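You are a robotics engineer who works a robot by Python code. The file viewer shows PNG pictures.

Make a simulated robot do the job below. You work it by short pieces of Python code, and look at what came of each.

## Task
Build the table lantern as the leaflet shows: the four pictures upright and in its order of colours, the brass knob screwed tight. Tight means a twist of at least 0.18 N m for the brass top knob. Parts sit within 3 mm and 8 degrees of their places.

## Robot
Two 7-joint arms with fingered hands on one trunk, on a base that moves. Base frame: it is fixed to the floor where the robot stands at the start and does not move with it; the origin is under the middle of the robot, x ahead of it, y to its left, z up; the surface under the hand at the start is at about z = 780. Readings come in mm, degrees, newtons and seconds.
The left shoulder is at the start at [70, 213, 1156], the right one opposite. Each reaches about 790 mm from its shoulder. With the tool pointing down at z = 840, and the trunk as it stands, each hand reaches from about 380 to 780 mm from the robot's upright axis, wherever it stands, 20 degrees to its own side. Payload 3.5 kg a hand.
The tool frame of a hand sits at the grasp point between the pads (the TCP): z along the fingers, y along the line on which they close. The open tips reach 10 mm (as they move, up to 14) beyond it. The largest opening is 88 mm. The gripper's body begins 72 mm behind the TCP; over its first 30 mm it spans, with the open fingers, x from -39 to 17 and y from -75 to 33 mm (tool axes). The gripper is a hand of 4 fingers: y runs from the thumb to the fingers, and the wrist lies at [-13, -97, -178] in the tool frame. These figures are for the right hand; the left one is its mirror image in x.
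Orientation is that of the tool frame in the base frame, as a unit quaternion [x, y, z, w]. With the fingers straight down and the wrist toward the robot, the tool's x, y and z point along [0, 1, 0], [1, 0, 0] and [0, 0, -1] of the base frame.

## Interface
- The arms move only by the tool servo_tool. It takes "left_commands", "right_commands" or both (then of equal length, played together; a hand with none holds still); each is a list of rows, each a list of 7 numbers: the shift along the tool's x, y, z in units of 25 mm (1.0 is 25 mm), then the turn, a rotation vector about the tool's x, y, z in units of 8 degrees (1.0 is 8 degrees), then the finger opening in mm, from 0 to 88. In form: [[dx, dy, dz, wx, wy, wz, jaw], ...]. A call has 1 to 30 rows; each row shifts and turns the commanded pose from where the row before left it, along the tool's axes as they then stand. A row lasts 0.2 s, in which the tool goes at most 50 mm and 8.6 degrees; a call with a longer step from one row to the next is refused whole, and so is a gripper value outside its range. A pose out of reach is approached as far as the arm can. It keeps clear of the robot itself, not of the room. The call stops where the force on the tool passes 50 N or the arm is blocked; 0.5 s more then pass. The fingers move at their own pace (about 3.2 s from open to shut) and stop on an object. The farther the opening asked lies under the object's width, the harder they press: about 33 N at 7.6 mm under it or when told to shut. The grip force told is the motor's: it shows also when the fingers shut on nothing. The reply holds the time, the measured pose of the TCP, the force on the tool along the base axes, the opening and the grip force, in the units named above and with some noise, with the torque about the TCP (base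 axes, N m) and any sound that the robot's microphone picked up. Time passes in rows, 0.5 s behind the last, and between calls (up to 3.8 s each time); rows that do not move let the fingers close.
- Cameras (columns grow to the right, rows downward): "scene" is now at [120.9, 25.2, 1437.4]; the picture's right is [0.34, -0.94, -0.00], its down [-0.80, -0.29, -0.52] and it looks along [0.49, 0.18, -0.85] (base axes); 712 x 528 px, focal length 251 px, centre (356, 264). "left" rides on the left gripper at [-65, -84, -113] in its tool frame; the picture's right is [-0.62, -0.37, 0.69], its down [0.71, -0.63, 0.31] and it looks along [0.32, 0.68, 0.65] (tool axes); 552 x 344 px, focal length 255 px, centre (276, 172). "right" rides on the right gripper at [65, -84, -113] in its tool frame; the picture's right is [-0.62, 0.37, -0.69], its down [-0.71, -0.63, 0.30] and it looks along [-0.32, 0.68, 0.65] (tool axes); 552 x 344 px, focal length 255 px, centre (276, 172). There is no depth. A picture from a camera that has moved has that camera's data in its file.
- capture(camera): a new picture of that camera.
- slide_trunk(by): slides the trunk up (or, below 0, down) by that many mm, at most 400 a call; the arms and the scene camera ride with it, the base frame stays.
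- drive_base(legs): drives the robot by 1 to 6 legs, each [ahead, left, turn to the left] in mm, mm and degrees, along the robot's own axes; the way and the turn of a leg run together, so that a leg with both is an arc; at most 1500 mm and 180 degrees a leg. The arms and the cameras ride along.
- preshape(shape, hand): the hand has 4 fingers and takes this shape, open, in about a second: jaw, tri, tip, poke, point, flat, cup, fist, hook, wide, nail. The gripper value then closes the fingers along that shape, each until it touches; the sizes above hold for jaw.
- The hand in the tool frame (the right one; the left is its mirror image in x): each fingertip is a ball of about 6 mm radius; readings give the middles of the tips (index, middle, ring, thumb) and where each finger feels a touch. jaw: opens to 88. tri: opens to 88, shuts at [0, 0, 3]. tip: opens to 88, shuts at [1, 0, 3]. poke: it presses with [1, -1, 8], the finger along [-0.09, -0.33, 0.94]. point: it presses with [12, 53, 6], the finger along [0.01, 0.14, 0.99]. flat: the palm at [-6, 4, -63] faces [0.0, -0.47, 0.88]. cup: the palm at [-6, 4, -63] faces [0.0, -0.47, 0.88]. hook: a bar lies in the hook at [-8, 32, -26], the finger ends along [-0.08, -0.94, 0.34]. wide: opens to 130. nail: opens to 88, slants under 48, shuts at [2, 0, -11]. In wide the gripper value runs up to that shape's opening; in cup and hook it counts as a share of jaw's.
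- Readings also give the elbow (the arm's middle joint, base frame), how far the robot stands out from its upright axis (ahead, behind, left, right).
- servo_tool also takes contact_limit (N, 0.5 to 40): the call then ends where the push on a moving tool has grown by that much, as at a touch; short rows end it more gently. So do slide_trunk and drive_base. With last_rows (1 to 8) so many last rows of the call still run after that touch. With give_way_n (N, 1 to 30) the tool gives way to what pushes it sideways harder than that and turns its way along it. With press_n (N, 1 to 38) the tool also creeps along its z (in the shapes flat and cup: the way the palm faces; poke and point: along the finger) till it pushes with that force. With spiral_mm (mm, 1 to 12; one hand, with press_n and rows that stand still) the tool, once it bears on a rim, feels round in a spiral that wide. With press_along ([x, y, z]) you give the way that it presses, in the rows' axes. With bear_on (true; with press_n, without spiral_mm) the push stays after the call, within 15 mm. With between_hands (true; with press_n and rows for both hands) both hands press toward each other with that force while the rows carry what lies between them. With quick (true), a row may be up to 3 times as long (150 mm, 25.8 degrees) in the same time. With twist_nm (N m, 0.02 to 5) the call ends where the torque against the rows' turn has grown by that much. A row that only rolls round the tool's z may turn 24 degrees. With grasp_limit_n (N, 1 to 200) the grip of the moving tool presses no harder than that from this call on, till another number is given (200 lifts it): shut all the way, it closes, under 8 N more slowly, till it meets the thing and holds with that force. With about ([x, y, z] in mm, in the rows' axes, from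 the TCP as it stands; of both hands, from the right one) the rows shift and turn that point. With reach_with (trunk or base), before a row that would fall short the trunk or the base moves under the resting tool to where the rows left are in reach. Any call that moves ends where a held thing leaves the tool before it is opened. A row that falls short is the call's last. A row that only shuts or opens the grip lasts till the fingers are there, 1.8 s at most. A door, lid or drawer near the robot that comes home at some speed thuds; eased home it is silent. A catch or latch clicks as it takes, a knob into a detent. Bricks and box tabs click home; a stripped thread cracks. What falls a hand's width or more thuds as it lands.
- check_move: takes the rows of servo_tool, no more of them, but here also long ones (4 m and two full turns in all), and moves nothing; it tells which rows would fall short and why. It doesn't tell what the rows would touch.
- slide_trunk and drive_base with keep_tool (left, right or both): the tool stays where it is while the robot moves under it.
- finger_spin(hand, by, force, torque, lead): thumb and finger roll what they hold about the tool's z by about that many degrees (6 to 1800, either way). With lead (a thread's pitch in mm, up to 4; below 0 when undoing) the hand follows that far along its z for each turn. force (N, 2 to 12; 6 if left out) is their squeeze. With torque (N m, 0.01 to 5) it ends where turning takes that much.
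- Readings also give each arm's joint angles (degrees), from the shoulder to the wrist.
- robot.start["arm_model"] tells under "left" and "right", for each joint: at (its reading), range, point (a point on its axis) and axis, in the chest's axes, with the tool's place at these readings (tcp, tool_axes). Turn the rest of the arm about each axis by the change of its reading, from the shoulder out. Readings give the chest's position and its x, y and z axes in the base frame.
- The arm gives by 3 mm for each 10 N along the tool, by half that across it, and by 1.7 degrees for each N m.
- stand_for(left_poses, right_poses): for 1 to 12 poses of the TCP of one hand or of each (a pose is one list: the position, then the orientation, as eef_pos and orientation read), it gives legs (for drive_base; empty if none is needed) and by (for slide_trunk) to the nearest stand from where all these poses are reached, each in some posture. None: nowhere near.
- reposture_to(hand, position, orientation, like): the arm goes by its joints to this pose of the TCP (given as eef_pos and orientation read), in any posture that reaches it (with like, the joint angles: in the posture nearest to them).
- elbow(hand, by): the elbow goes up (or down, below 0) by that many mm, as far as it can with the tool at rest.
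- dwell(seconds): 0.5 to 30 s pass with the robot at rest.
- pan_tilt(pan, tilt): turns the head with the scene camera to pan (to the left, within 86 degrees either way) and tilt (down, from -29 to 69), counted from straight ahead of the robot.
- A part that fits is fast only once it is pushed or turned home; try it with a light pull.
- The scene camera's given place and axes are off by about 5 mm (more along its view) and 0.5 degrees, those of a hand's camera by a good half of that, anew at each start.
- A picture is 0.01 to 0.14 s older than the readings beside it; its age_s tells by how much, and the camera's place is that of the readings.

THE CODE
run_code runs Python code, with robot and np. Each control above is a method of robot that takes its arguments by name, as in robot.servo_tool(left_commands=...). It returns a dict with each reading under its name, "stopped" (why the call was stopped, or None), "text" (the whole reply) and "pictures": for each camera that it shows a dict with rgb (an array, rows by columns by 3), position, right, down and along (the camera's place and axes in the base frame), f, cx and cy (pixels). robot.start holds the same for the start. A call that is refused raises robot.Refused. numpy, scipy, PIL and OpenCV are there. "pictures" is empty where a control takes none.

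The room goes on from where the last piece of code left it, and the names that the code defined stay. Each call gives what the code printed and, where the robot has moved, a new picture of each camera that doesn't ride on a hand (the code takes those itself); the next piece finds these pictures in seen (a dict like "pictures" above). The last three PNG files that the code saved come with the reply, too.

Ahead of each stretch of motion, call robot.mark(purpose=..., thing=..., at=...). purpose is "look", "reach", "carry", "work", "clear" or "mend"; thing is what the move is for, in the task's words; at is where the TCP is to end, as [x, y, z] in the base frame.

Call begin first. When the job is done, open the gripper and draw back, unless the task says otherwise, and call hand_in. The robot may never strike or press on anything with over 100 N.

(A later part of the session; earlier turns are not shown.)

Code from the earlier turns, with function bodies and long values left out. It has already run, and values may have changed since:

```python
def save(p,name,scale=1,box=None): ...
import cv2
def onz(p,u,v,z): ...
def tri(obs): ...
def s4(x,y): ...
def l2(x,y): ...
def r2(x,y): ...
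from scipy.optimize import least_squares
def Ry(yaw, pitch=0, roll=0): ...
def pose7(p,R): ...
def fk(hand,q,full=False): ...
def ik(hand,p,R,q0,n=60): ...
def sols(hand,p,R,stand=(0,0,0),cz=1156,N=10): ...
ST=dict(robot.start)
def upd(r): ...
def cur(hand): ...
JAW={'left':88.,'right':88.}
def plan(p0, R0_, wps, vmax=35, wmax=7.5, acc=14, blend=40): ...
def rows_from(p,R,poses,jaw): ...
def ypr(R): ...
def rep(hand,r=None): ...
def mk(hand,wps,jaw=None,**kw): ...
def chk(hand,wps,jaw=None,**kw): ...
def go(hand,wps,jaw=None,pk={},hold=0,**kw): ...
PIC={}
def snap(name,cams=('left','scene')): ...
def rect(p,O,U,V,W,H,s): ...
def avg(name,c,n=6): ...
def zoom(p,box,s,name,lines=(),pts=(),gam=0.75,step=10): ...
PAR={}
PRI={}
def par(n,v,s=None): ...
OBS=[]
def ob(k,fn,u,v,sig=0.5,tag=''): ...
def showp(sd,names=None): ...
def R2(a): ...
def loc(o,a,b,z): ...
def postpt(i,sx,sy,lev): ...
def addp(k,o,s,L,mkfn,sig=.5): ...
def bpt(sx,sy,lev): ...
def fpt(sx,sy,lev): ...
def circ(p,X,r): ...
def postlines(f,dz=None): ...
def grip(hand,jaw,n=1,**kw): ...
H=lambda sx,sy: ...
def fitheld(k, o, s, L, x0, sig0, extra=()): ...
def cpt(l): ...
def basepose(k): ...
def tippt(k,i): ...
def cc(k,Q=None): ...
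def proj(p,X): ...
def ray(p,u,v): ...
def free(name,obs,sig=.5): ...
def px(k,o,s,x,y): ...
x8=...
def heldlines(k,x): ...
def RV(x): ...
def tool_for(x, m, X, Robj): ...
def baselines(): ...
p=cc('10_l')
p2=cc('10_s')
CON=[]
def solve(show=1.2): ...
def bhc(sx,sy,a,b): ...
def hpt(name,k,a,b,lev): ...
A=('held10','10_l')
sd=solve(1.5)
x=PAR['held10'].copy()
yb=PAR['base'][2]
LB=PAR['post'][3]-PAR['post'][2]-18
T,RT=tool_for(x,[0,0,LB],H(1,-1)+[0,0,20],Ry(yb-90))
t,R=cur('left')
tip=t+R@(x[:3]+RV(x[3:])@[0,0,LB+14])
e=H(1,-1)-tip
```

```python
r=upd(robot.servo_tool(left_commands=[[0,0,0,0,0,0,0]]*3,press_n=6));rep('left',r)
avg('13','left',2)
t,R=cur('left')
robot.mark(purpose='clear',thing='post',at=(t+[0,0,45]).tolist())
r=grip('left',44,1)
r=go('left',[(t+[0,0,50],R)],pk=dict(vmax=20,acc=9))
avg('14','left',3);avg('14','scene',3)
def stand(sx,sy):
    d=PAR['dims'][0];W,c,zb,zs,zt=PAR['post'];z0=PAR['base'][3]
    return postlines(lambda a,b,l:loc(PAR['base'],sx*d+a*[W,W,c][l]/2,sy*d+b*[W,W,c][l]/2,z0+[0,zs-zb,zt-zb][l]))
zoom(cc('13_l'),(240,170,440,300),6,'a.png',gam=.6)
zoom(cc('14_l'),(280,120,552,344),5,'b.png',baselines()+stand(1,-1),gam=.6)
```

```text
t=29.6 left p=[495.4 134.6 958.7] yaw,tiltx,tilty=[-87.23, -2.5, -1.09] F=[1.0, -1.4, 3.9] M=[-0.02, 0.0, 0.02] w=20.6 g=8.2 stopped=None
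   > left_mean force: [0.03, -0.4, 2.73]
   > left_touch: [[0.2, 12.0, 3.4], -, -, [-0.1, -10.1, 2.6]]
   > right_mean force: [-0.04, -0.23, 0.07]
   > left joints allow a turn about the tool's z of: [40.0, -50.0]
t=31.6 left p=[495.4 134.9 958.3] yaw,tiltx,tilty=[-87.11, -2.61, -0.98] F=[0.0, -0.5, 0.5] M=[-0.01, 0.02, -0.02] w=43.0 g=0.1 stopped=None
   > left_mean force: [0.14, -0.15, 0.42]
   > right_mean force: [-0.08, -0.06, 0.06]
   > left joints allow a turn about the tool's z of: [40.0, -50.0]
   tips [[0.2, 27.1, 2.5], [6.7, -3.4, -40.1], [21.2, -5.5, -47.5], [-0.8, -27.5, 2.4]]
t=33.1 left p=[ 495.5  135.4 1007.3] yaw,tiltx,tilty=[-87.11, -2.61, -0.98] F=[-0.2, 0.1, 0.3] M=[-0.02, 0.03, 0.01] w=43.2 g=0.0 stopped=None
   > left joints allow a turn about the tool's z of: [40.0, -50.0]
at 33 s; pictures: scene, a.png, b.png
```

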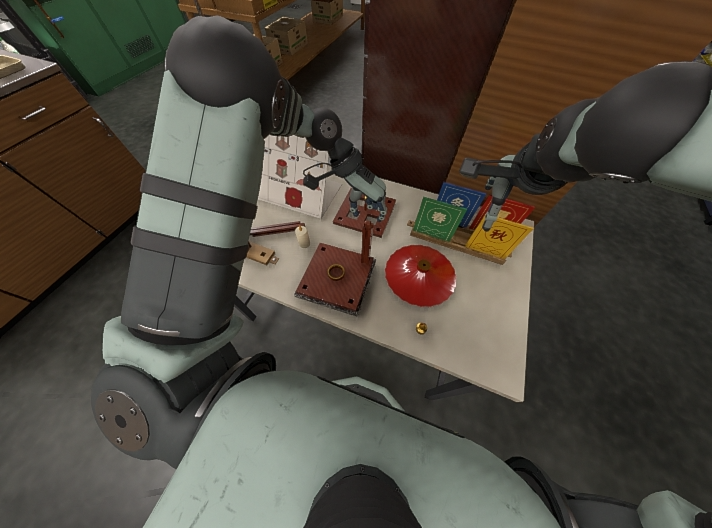

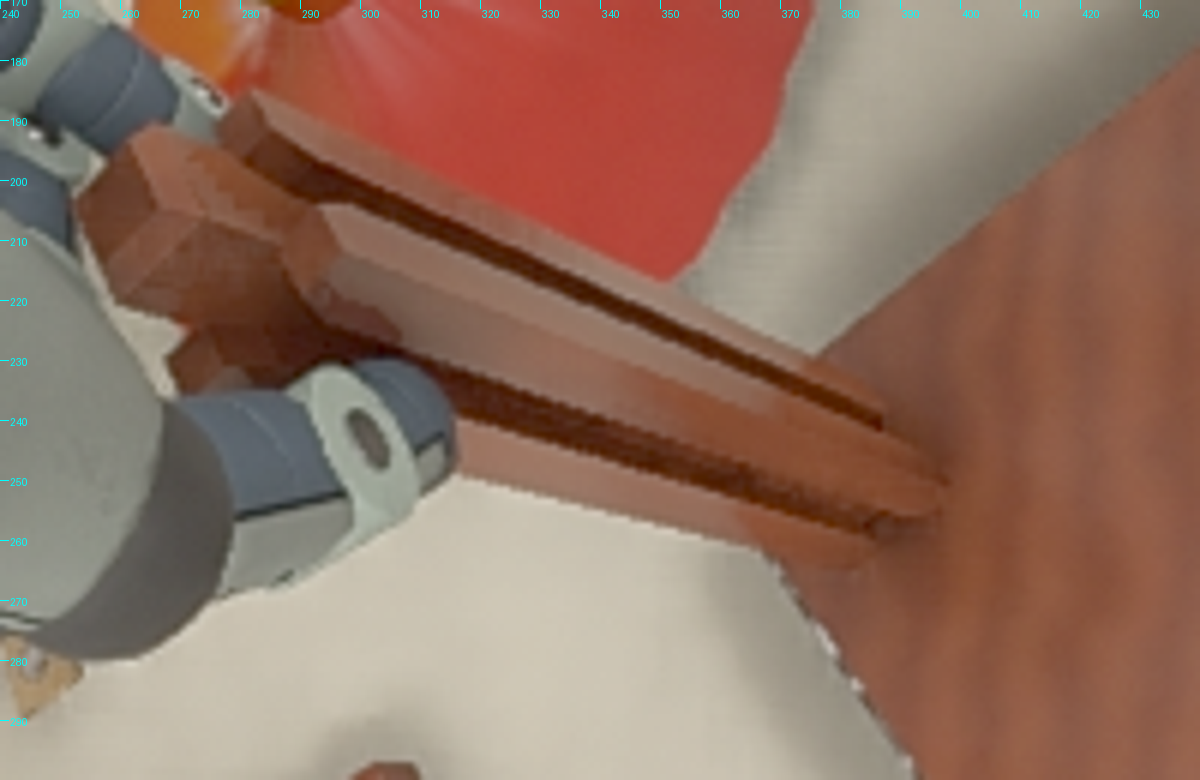

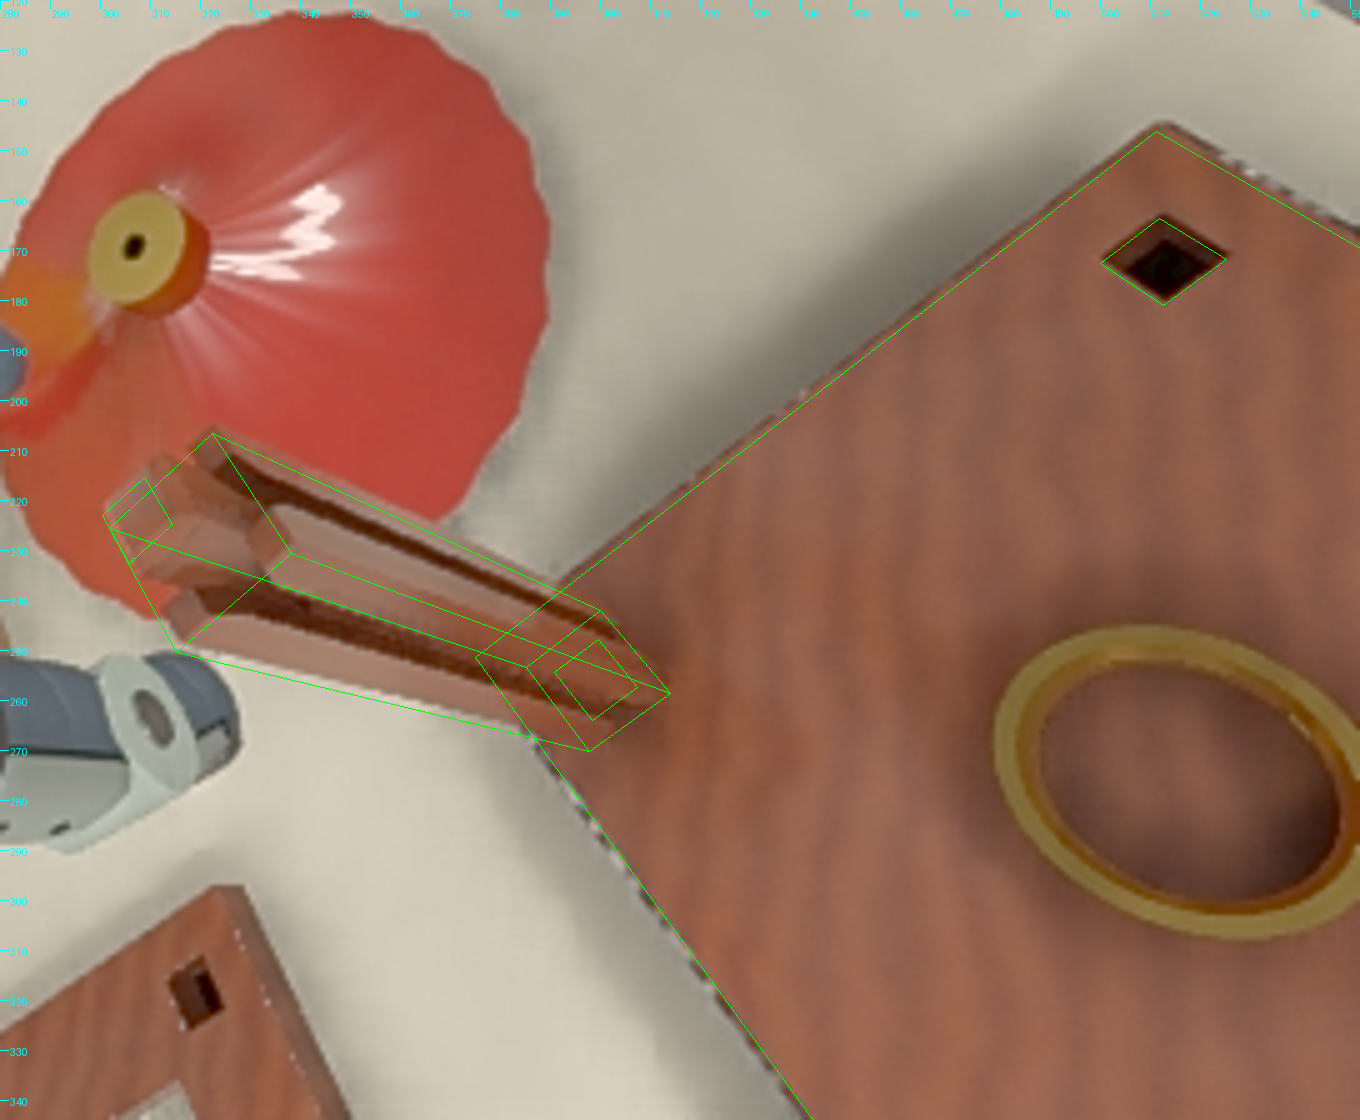

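```python
g=postpt(1,0,0,1)(PAR)+[0,0,-11];print(g);yk=PAR['rack'][2]
robot.mark(purpose='reach',thing='post',at=g.tolist())
r=go('left',[(g+[0,0,70],Ry(yk)),(g,None)],44,pk=dict(vmax=36,acc=9,blend=30),hold=1)
avg('15','left',3)
p=cc('15_l');t,R=p['tcp'];print('model in tool',R.T@(postpt(1,0,0,1)(PAR)+[0,0,-18]-t))
zoom(p,(200,140,420,300),7,'a.png',[circ(p,t+R@np.array(x),6) for x in p['tips']]+heldlines('15_l',np.array([0,0,t[2]-938.2,0,0,0])),gam=.5)
```

```text
[420.8 503.2 945.2]
t=37.4 left p=[420.9 501.9 946.1] yaw,tiltx,tilty=[-2.59, -0.25, -0.24] F=[0.6, -0.7, -0.5] M=[-0.02, 0.01, -0.01] w=43.2 g=0.0 stopped=None
   > left joints allow a turn about the tool's z of: [80.0, -280.0]
model in tool [ 1.4 -0.1  7.9]
at 37 s; pictures: scene, a.png
```

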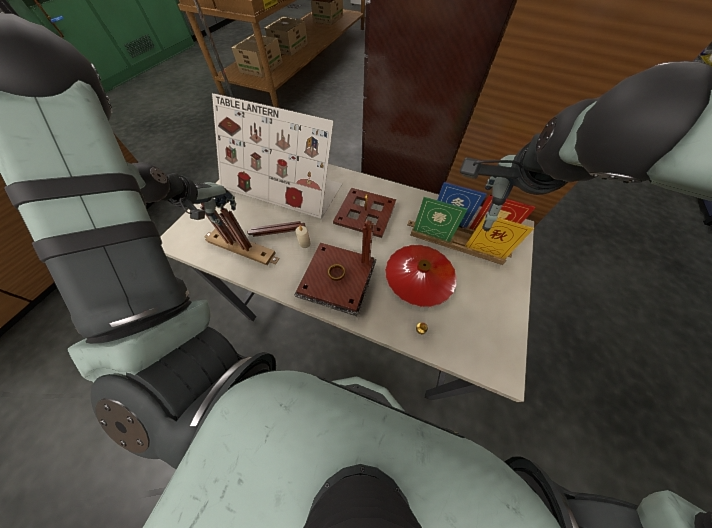

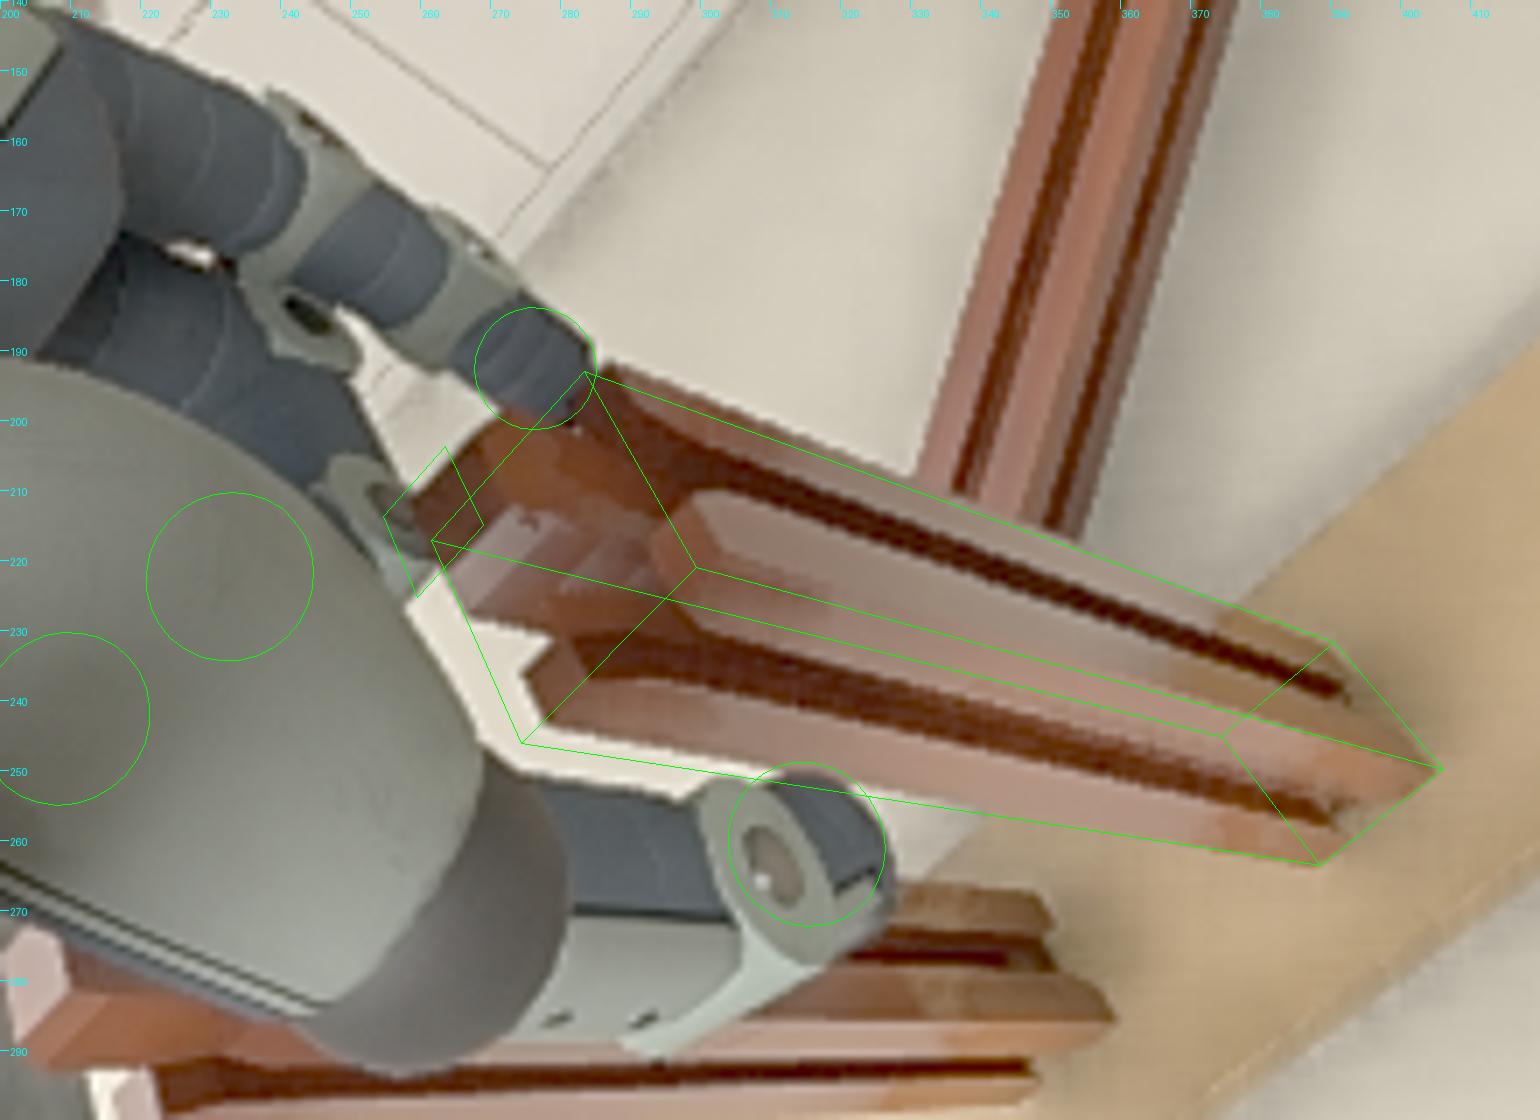

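```python
rows=[[-1.5/25,0.3/25,0,0,0,0,44]]+[[0,0,0,0,0,0,0]]*3
JAW['left']=0
r=upd(robot.servo_tool(left_commands=rows,grasp_limit_n=8));rep('left',r);print(ST['left_fingertips'])
avg('16','left',2)
zg=cur('left')[0][2]-938.2
if 17<ST['left_width']<23 and ST['left_gripper_force']>6:
    robot.mark(purpose='carry',thing='post',at=(H(-1,-1)+[0,0,151]).tolist())
    p,R=cur('left');x=np.array([-0.5,0.5,zg,0,0,0])
    T,RT=tool_for(x,[0,0,LB],H(-1,-1)+[0,0,30],Ry(yb-90))
    r=go('left',[(p+[0,0,24],R)],pk=dict(vmax=10,acc=6))
    wps=[(p+[0,-60,58],Ry(-15)),(T+[25,110,15],Ry(-75)),(T,RT)]
    chk('left',wps,vmax=28,acc=6)
    avg('17','left',2)
    zoom(cc('17_l'),(200,140,420,300),7,'a.png',heldlines('17_l',x),gam=.5)
```

```text
t=39.8 left p=[421.8 501.3 946.3] yaw,tiltx,tilty=[-2.59, -0.25, -0.24] F=[0.2, 0.0, 1.0] M=[0.0, -0.01, 0.0] w=20.8 g=3.7 stopped=None
   > left_mean force: [-0.21, 0.1, -0.15]
   > left_touch: [[0.2, 12.4, 3.1], -, -, [0.4, -9.4, 2.1]]
   > right_mean force: [-0.09, 0.07, -0.19]
   > left joints allow a turn about the tool's z of: [80.0, -280.0]
[[-0.4, 15.4, 3.3], [7.4, -3.3, -46.6], [20.5, -4.8, -52.1], [-0.3, -15.1, 2.2]]
at 40 s; pictures: scene
```

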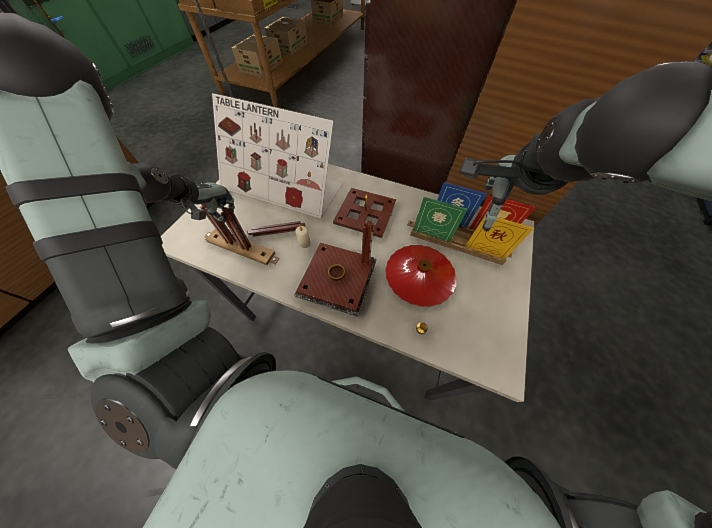

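```python
r=upd(robot.dwell(seconds=0.5));rep('left',r)
assert 17<ST['left_width']<23 and ST['left_gripper_force']>6
robot.mark(purpose='carry',thing='post',at=(H(-1,-1)+[0,0,151]).tolist())
p,R=cur('left');x=np.array([-0.5,0.5,zg,0,0,0])
T,RT=tool_for(x,[0,0,LB],H(-1,-1)+[0,0,30],Ry(yb-90))
r=go('left',[(p+[0,0,24],R)],pk=dict(vmax=10,acc=6))
wps=[(p+[0,-60,58],Ry(-15)),(T+[25,110,15],Ry(-75)),(T,RT)]
chk('left',wps,vmax=28,acc=6)
avg('17','left',2)
zoom(cc('17_l'),(200,140,420,300),7,'a.png',heldlines('17_l',x),gam=.5)
```

```text
t=40.3 left p=[421.8 501.3 946.3] yaw,tiltx,tilty=[-2.59, -0.25, -0.24] F=[0.1, 0.6, 0.2] M=[-0.01, -0.03, -0.03] w=20.8 g=3.6 stopped=None
   > left_mean force: [-0.01, -0.13, -0.1]
   > left_touch: [[-0.1, 11.3, 3.6], -, -, [0.2, -8.9, 1.4]]
   > right_mean force: [-0.16, -0.29, -0.01]
Traceback (most recent call last):
  File "code29", line 3, in <module>
    assert 17<ST['left_width']<23 and ST['left_gripper_force']>6
           ^^^^^^^^^^^^^^^^^^^^^^^^^^^^^^^^^^^^^^^^^^^^^^^^^^^^^
AssertionError
at 40 s; pictures: scene
```

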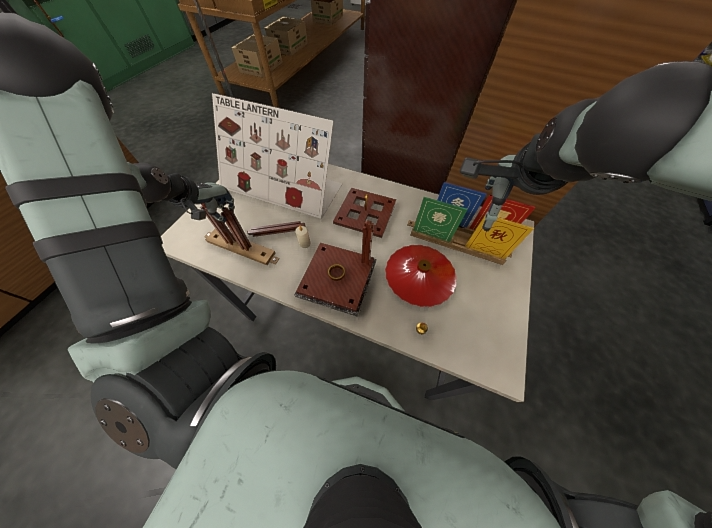

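```python
r=grip('left',0,2,grasp_limit_n=10)
avg('16','left',2);x=np.array([-0.5,0.5,zg,0,0,0])
p=cc('16_l');t,R=p['tcp']
zoom(p,(200,140,420,300),7,'a.png',[circ(p,t+R@np.array(x),6) for x in p['tips']]+heldlines('16_l',x),gam=.5)
```

```text
t=40.9 left p=[421.8 501.3 946.3] yaw,tiltx,tilty=[-2.59, -0.25, -0.24] F=[-0.1, 0.0, -0.4] M=[0.0, -0.04, 0.01] w=19.9 g=4.5 stopped=None
   > left_mean force: [-0.03, -0.19, 0.28]
   > left_touch: [[-0.1, 11.7, 3.3], -, -, [-0.6, -9.4, 2.0]]
   > right_mean force: [0.1, -0.17, -0.07]
   > left joints allow a turn about the tool's z of: [80.0, -280.0]
   tips [[-0.4, 15.4, 3.3], [7.4, -3.3, -46.6], [21.0, -4.6, -53.1], [-0.3, -15.1, 2.2]]
at 41 s; pictures: scene, a.png
```

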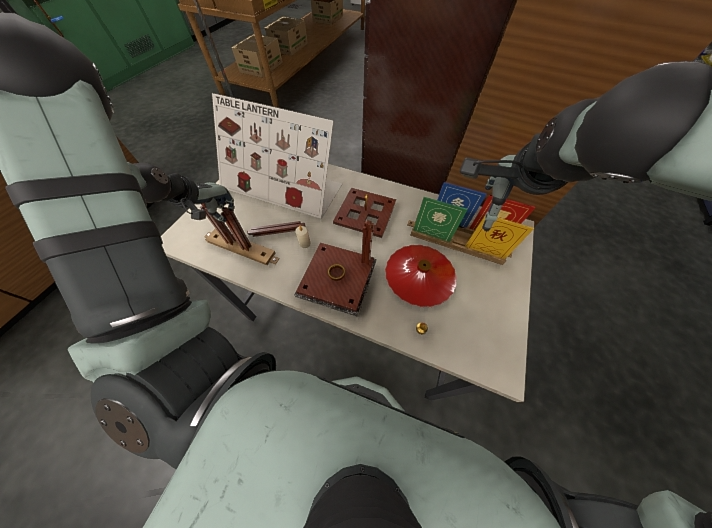

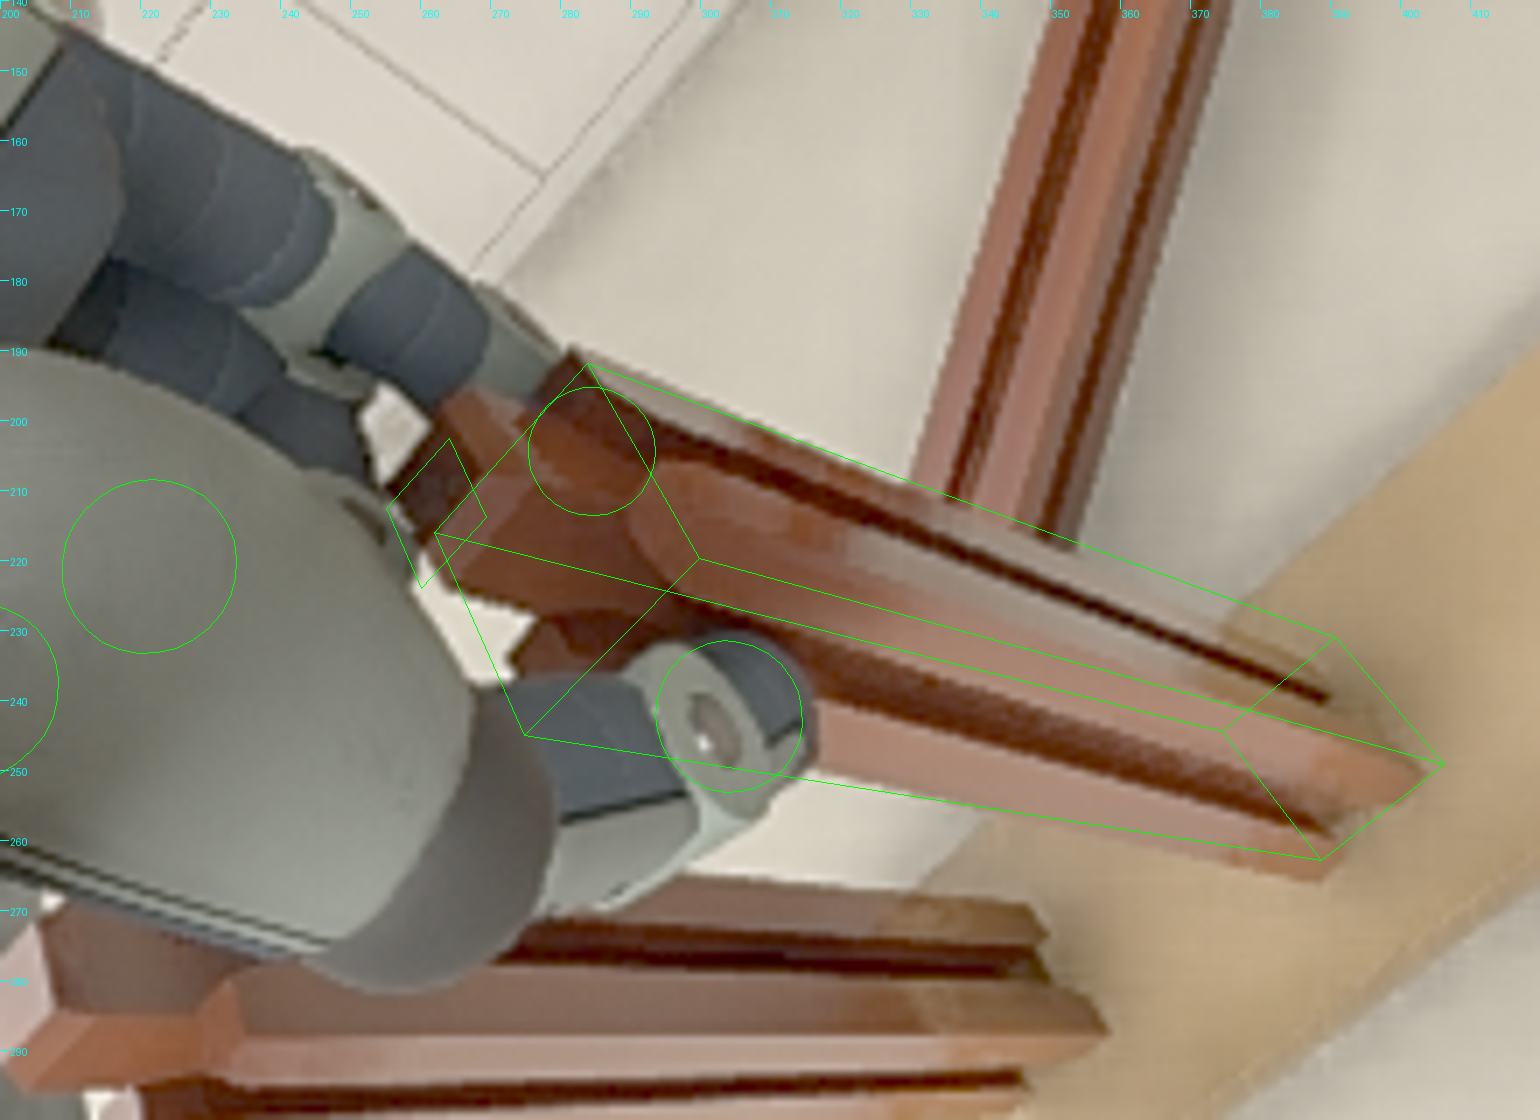

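```python
robot.mark(purpose='carry',thing='post',at=(H(-1,-1)+[0,0,151]).tolist())
p,R=cur('left')
T,RT=tool_for(x,[0,0,LB],H(-1,-1)+[0,0,30],Ry(yb-90))
r=go('left',[(p+[0,0,24],R)],pk=dict(vmax=10,acc=6));print(ST['left_fingertips'])
wps=[(p+[0,-60,58],Ry(-15)),(T+[25,110,15],Ry(-75)),(T,RT)]
chk('left',wps,vmax=28,acc=6)
avg('17','left',2)
zoom(cc('17_l'),(200,140,420,300),7,'a.png',heldlines('17_l',x),gam=.5)
```

```text
t=42.2 left p=[421.2 502.5 970.8] yaw,tiltx,tilty=[-2.59, -0.25, -0.24] F=[0.8, -0.1, -1.0] M=[0.0, -0.04, 0.05] w=19.6 g=5.1 stopped=None
   > left_touch: [[0.6, 12.5, 3.4], -, -, [0.6, -10.5, 1.8]]
   > left joints allow a turn about the tool's z of: [80.0, -280.0]
[[-0.4, 15.4, 3.3], [6.8, -2.9, -46.5], [21.0, -4.6, -53.1], [-0.3, -15.1, 2.2]]
19 every row is in reach
left fingertips at the last pose, as now bent (base frame): [[362.0, 111.0, 988.0], [368.0, 128.0, 1038.0], [382.0, 131.0, 1044.0], [360.0, 141.0, 989.0]]
at 42 s; pictures: scene, a.png
```

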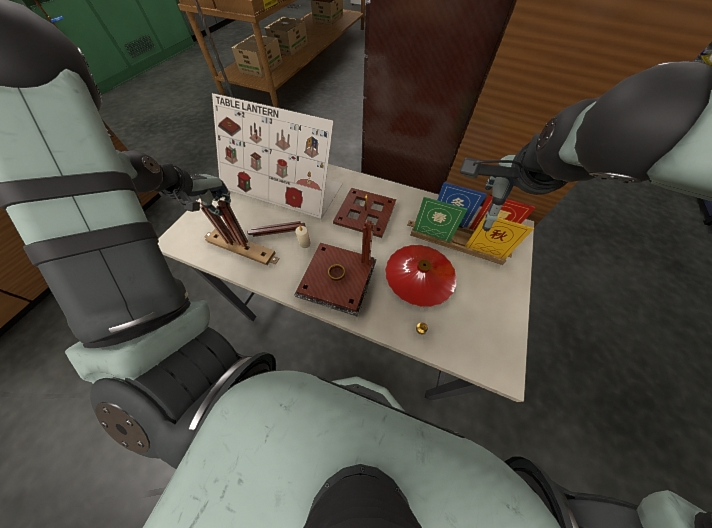

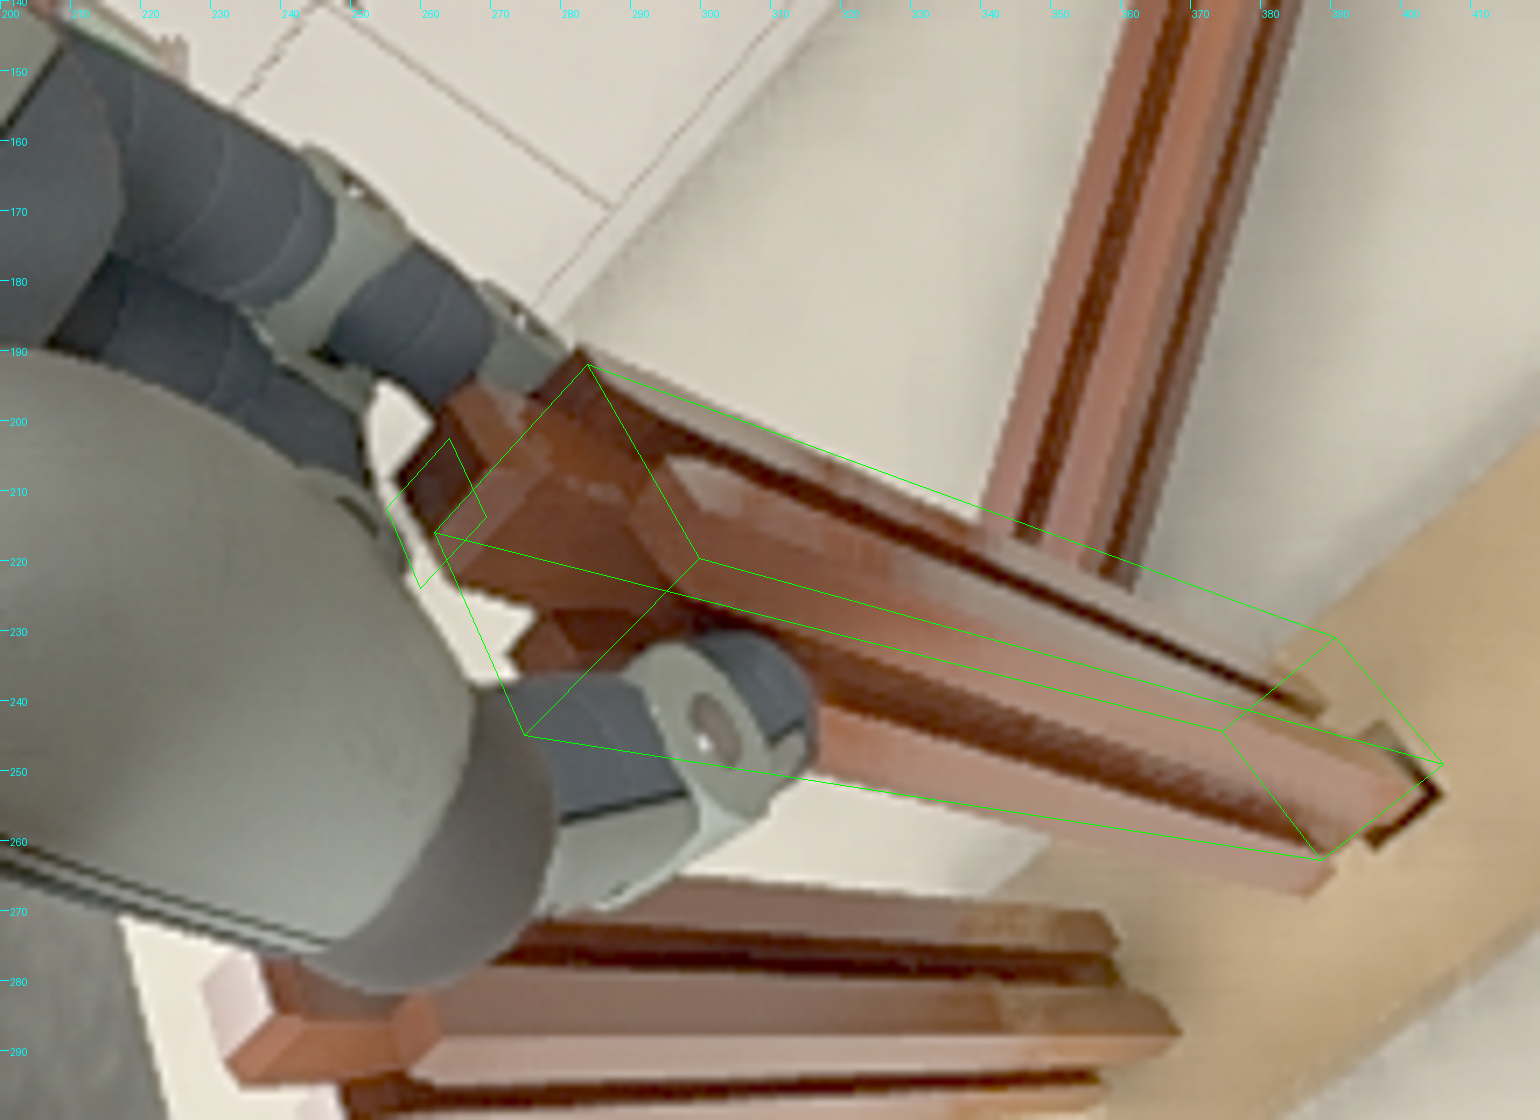

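```python
h=10.9
x=fitheld('17_l',(200,140),7,[((-h,h,-18),578,344),((-h,-h,-18),700,507),((-h,-h,LB),1418,795),((h,-h,LB),1308,898),((-h,h,LB),1305,682)],np.r_[-1,0.8,zg,0,0,0],np.array([5,1,2,5,5,10.]))
T,RT=tool_for(x,[0,0,LB],H(-1,-1)+[0,0,28],Ry(yb-90))
wps=[(p+[0,-60,58],Ry(-15)),(T+[25,110,15],Ry(-78)),(T,RT)]
chk('left',wps,vmax=28,acc=6)
r=go('left',wps,pk=dict(vmax=26,acc=5),hold=1);print(ST['left_fingertips'],ST['left_joint angles'])
avg('18','left',3);avg('18','scene',3)
zoom(cc('18_l'),(240,175,440,305),8,'a.png',baselines()+heldlines('18_l',x),gam=.6)
zoom(cc('18_s'),(325,240,385,320),14,'b.png',baselines()+heldlines('18_l',x),gam=.6)
```

```text
held [-1.04, 1.79, 7.56, 1.35, 2.76, -6.0] res [-0.0, -0.2, 0.1, 0.2, 0.2, -0.1, -0.0, 0.5, -0.2, -0.5]
20 every row is in reach
left fingertips at the last pose, as now bent (base frame): [[361.0, 112.0, 985.0], [371.0, 130.0, 1034.0], [386.0, 131.0, 1040.0], [363.0, 142.0, 985.0]]
t=47.3 left p=[361.5 127.3 987.4] yaw,tiltx,tilty=[-93.3, -2.33, -1.31] F=[-1.1, 0.4, -0.3] M=[0.01, -0.01, -0.03] w=19.6 g=5.0 stopped=None
   > left_touch: [[0.3, 12.1, 2.2], -, -, [-0.2, -9.7, 2.2]]
   > left joints allow a turn about the tool's z of: [70.0, -40.0]
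[[-0.4, 15.4, 3.3], [6.8, -2.9, -46.5], [21.0, -4.6, -53.1], [-0.3, -15.1, 2.2]] [146.2, -9.7, -24.4, 124.7, -65.9, -26.5, -79.5]
at 47 s; pictures: scene, a.png, b.png
```

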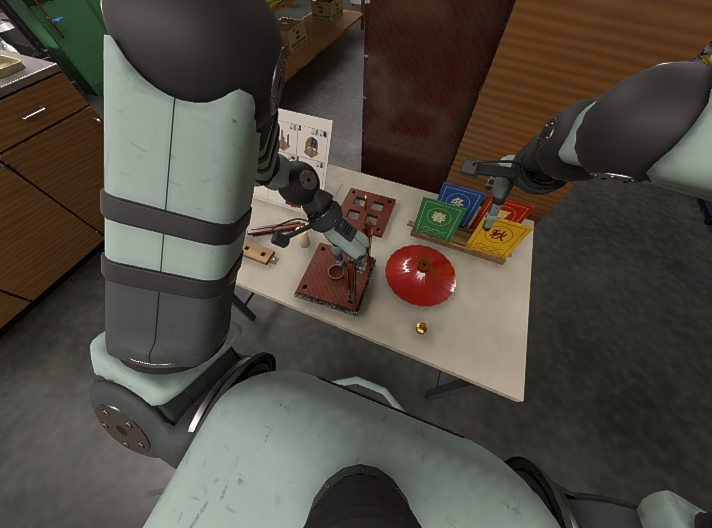

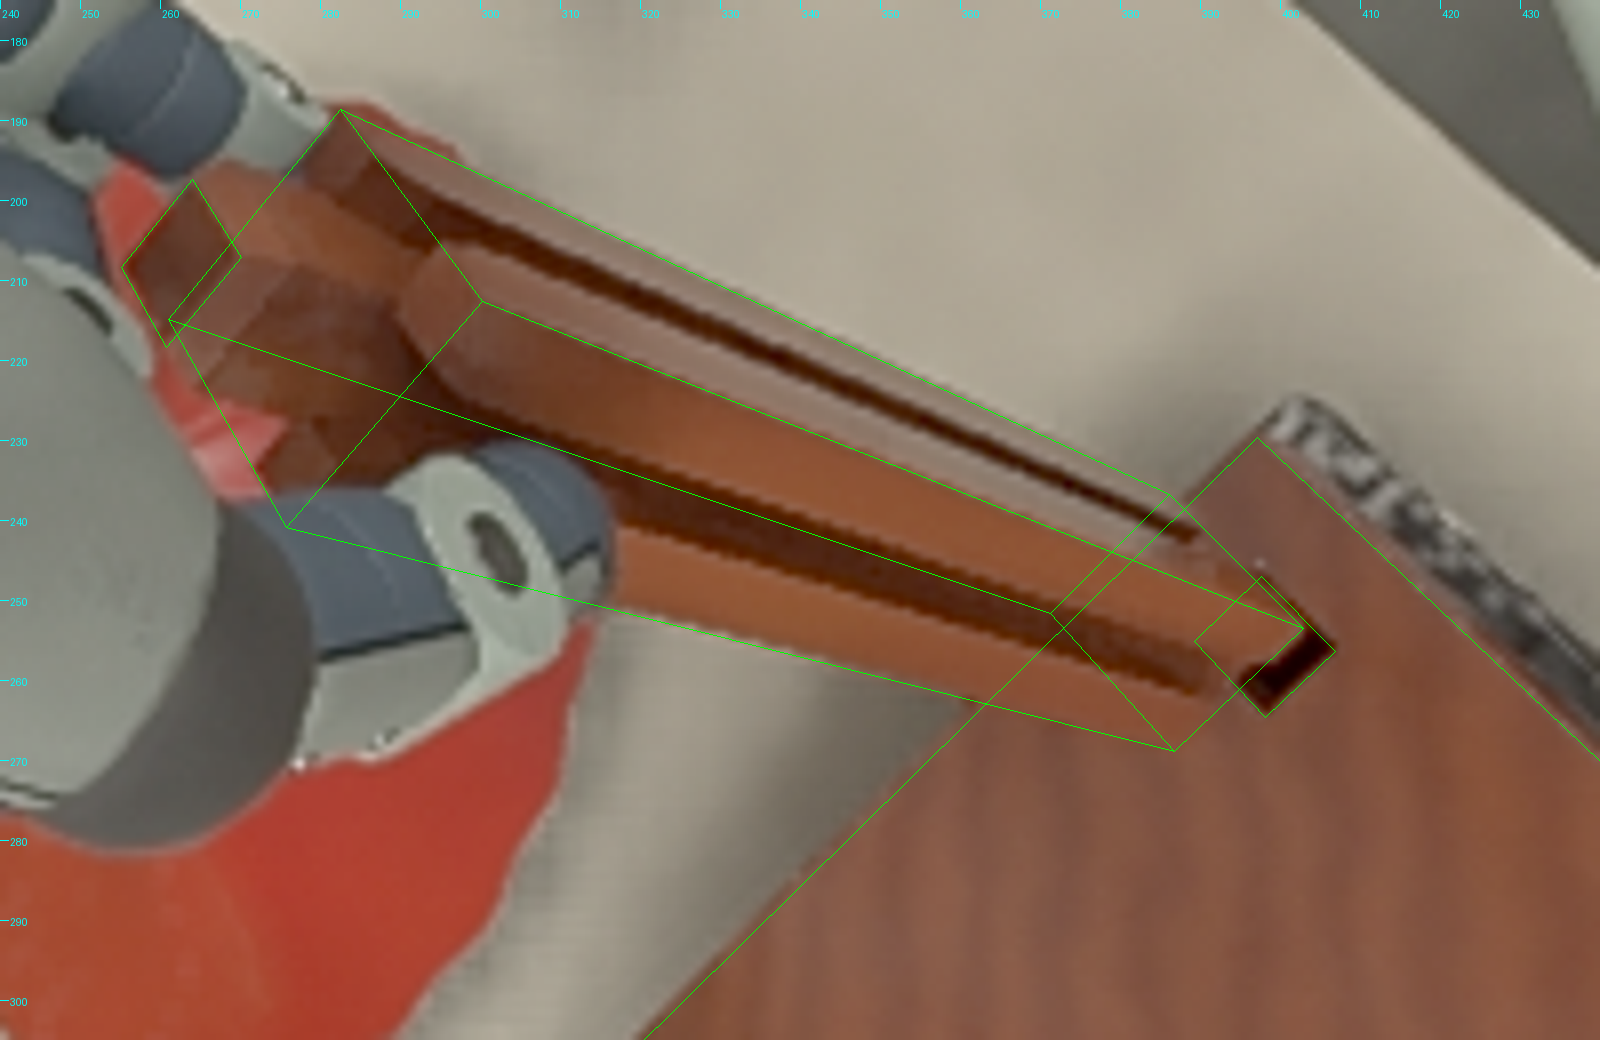

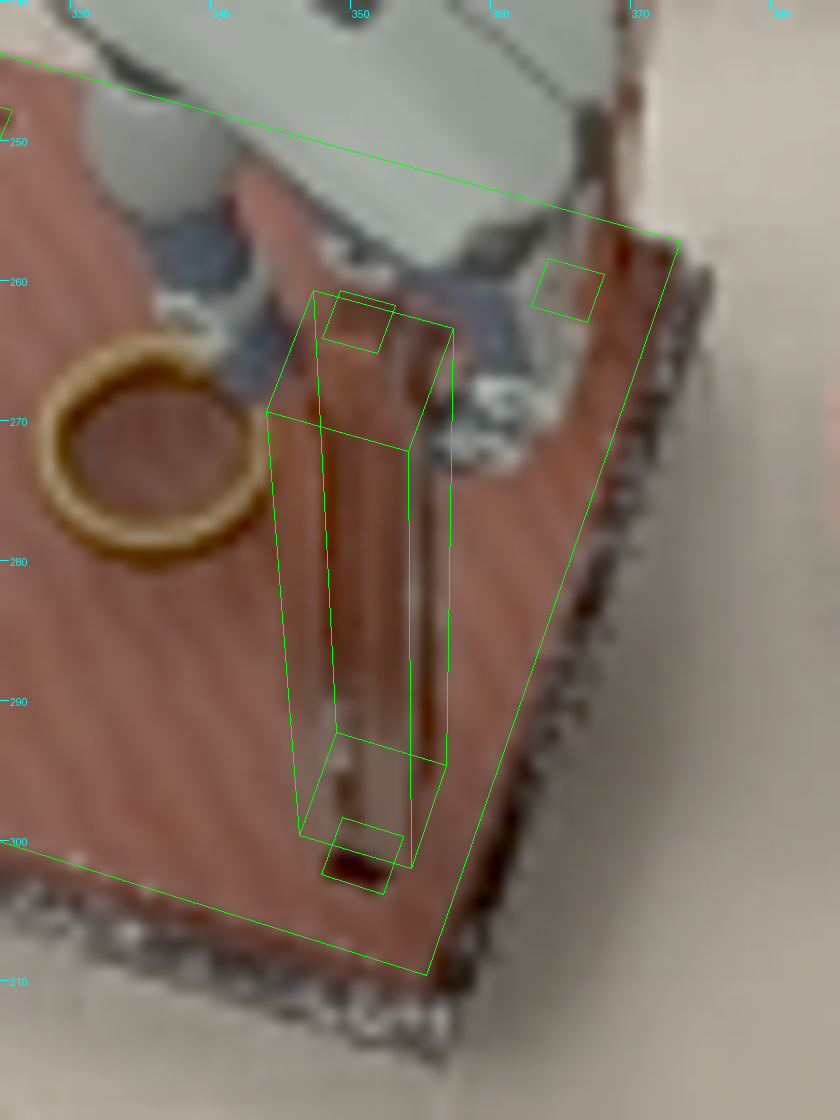

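```python
def insert_post(x,hole,lim=3):
    t,R=cur('left');tip=t+R@(x[:3]+RV(x[3:])@[0,0,LB+14]);e=hole-tip;print('tip err',e,'expect z',t[2]+e[2]-14)
    return go('left',[(t+[e[0],e[1],min(-2,e[2]+5)],R),(t+[e[0],e[1],e[2]-17],R)],pk=dict(vmax=3,acc=3,blend=1),contact_limit=lim)
r=insert_post(x,H(-1,-1))
avg('19','left',3);avg('19','scene',3)
zoom(cc('19_l'),(240,175,440,305),7,'a.png',baselines()+heldlines('19_l',x),gam=.6)
zoom(cc('19_s'),(325,240,385,320),12,'b.png',baselines()+heldlines('19_l',x),gam=.6)
```

```text
tip err [-2.2  1.9 -9.9] expect z 963.4889561503599
t=50.1 left p=[361.1 128.8 962.6] yaw,tiltx,tilty=[-93.64, -2.56, -1.06] F=[0.0, 0.7, 0.5] M=[-0.03, 0.01, 0.03] w=19.9 g=5.0 stopped=stopped in row 10 (left hand): the force on the tool changed by as much as was asked; the commanded pose now lies on the row's line, as far along as the tool got
   > left_touch: [[-0.8, 12.7, 3.1], -, -, [0.2, -9.8, 3.3]]
   > left joints allow a turn about the tool's z of: [70.0, -40.0]
   > stopped in row 10 (left hand): the force on the tool changed by as much as was asked; the commanded pose now lies on the row's line, as far along as the tool got
at 50 s; pictures: scene, a.png, b.png
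```

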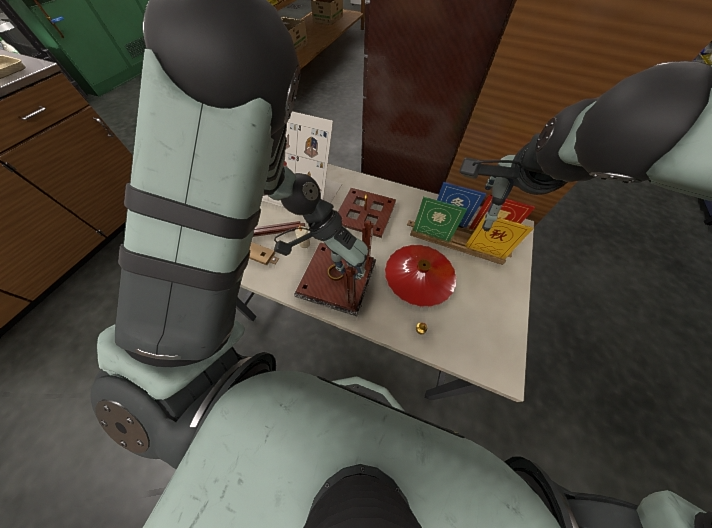

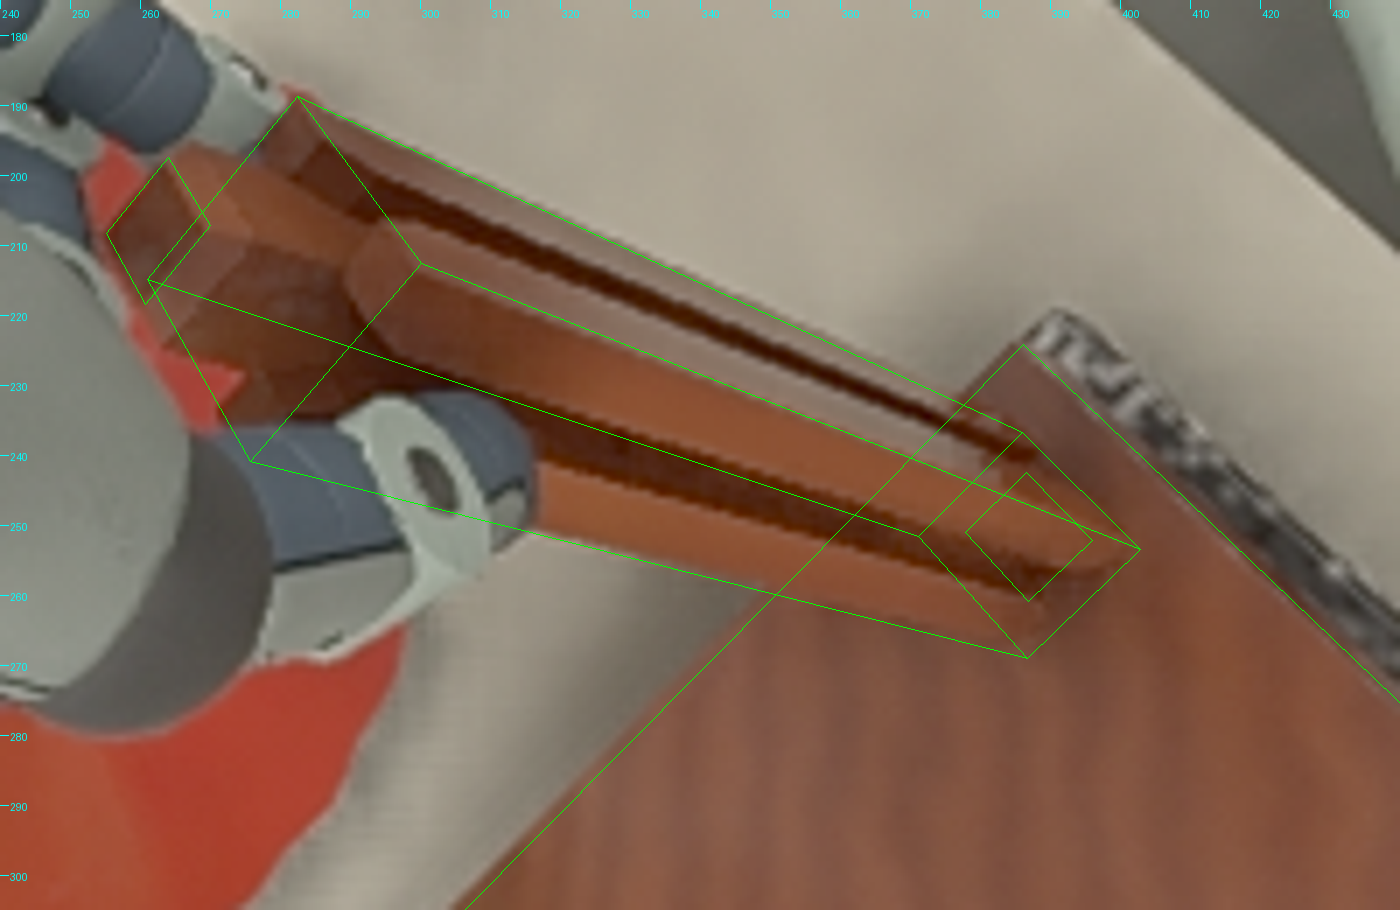

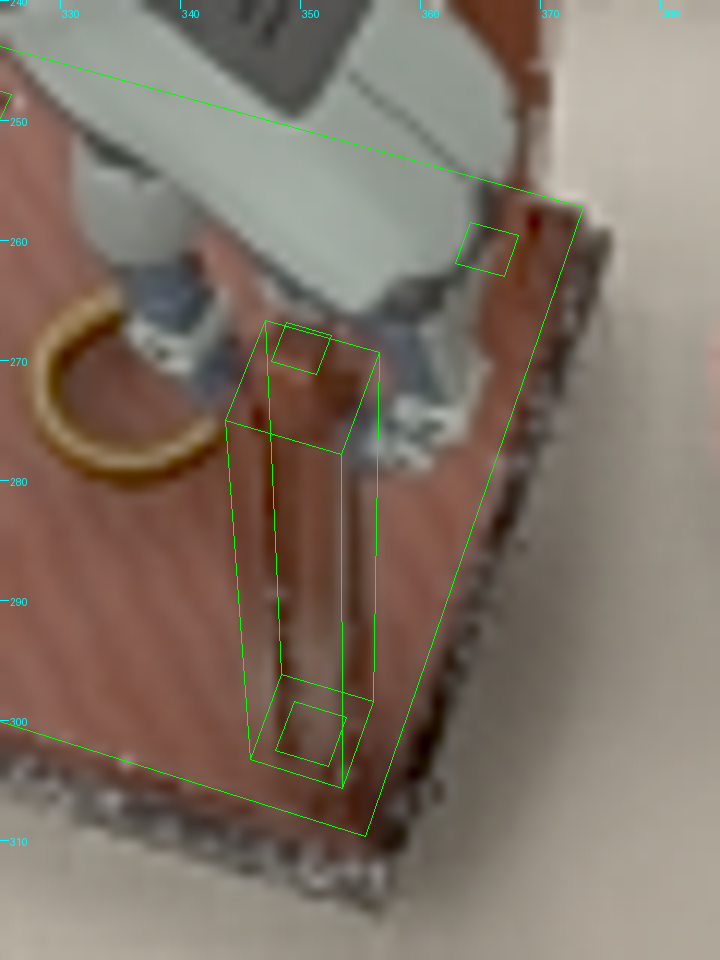

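```python
t,R=cur('left')
robot.mark(purpose='clear',thing='post',at=(t+[0,0,50]).tolist())
r=grip('left',44,1)
g=postpt(2,0,0,1)(PAR)+[0,-0.5,-12.5];print(g)
wps=[(t+[0,0,58],R),([392,260,1020],Ry(-70)),(g+[0,0,72],Ry(yk)),(g,None)]
chk('left',wps,vmax=36,acc=9,blend=25)
robot.mark(purpose='reach',thing='post',at=g.tolist())
r=go('left',wps,44,pk=dict(vmax=36,acc=9,blend=25),hold=1)
avg('20','left',3);avg('20','scene',3)
p=cc('20_l');t,R=p['tcp'];print('model in tool',R.T@(postpt(2,0,0,1)(PAR)+[0,0,-18]-t))
zoom(p,(200,140,420,300),7,'a.png',[circ(p,t+R@np.array(x),6) for x in p['tips']]+heldlines('20_l',np.array([0,0,t[2]-938.2,0,0,0])),gam=.5)
zoom(cc('20_s'),(280,200,400,325),9,'b.png',baselines()+stand(1,-1)+stand(-1,-1),gam=.6)
```

```text
t=51.7 left p=[360.8 130.7 962.9] yaw,tiltx,tilty=[-93.64, -2.56, -1.06] F=[-1.2, -1.0, 0.0] M=[-0.02, 0.01, 0.01] w=43.1 g=0.1 stopped=None
   > left_mean force: [-0.09, -0.05, 0.45]
   > right_mean force: [-0.01, -0.03, 0.12]
   > left joints allow a turn about the tool's z of: [70.0, -40.0]
   tips [[-0.2, 27.5, 2.4], [7.4, -3.5, -39.9], [20.9, -5.8, -46.6], [-0.6, -28.3, 2.6]]
[423.3 562.7 943.7]
20 every row is in reach
left fingertips at the last pose, as now bent (base frame): [[451.0, 561.0, 941.0], [420.0, 569.0, 984.0], [418.0, 583.0, 991.0], [395.0, 563.0, 941.0]]
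t=56.9 left p=[422.1 562.7 946. ] yaw,tiltx,tilty=[-2.43, -0.16, 0.0] F=[-0.1, -0.2, 0.6] M=[0.0, -0.03, 0.0] w=43.3 g=0.1 stopped=None
   > left joints allow a turn about the tool's z of: [110.0, -210.0]
model in tool [0.6 1.2 7.8]
at 57 s; pictures: scene, a.png, b.png
```

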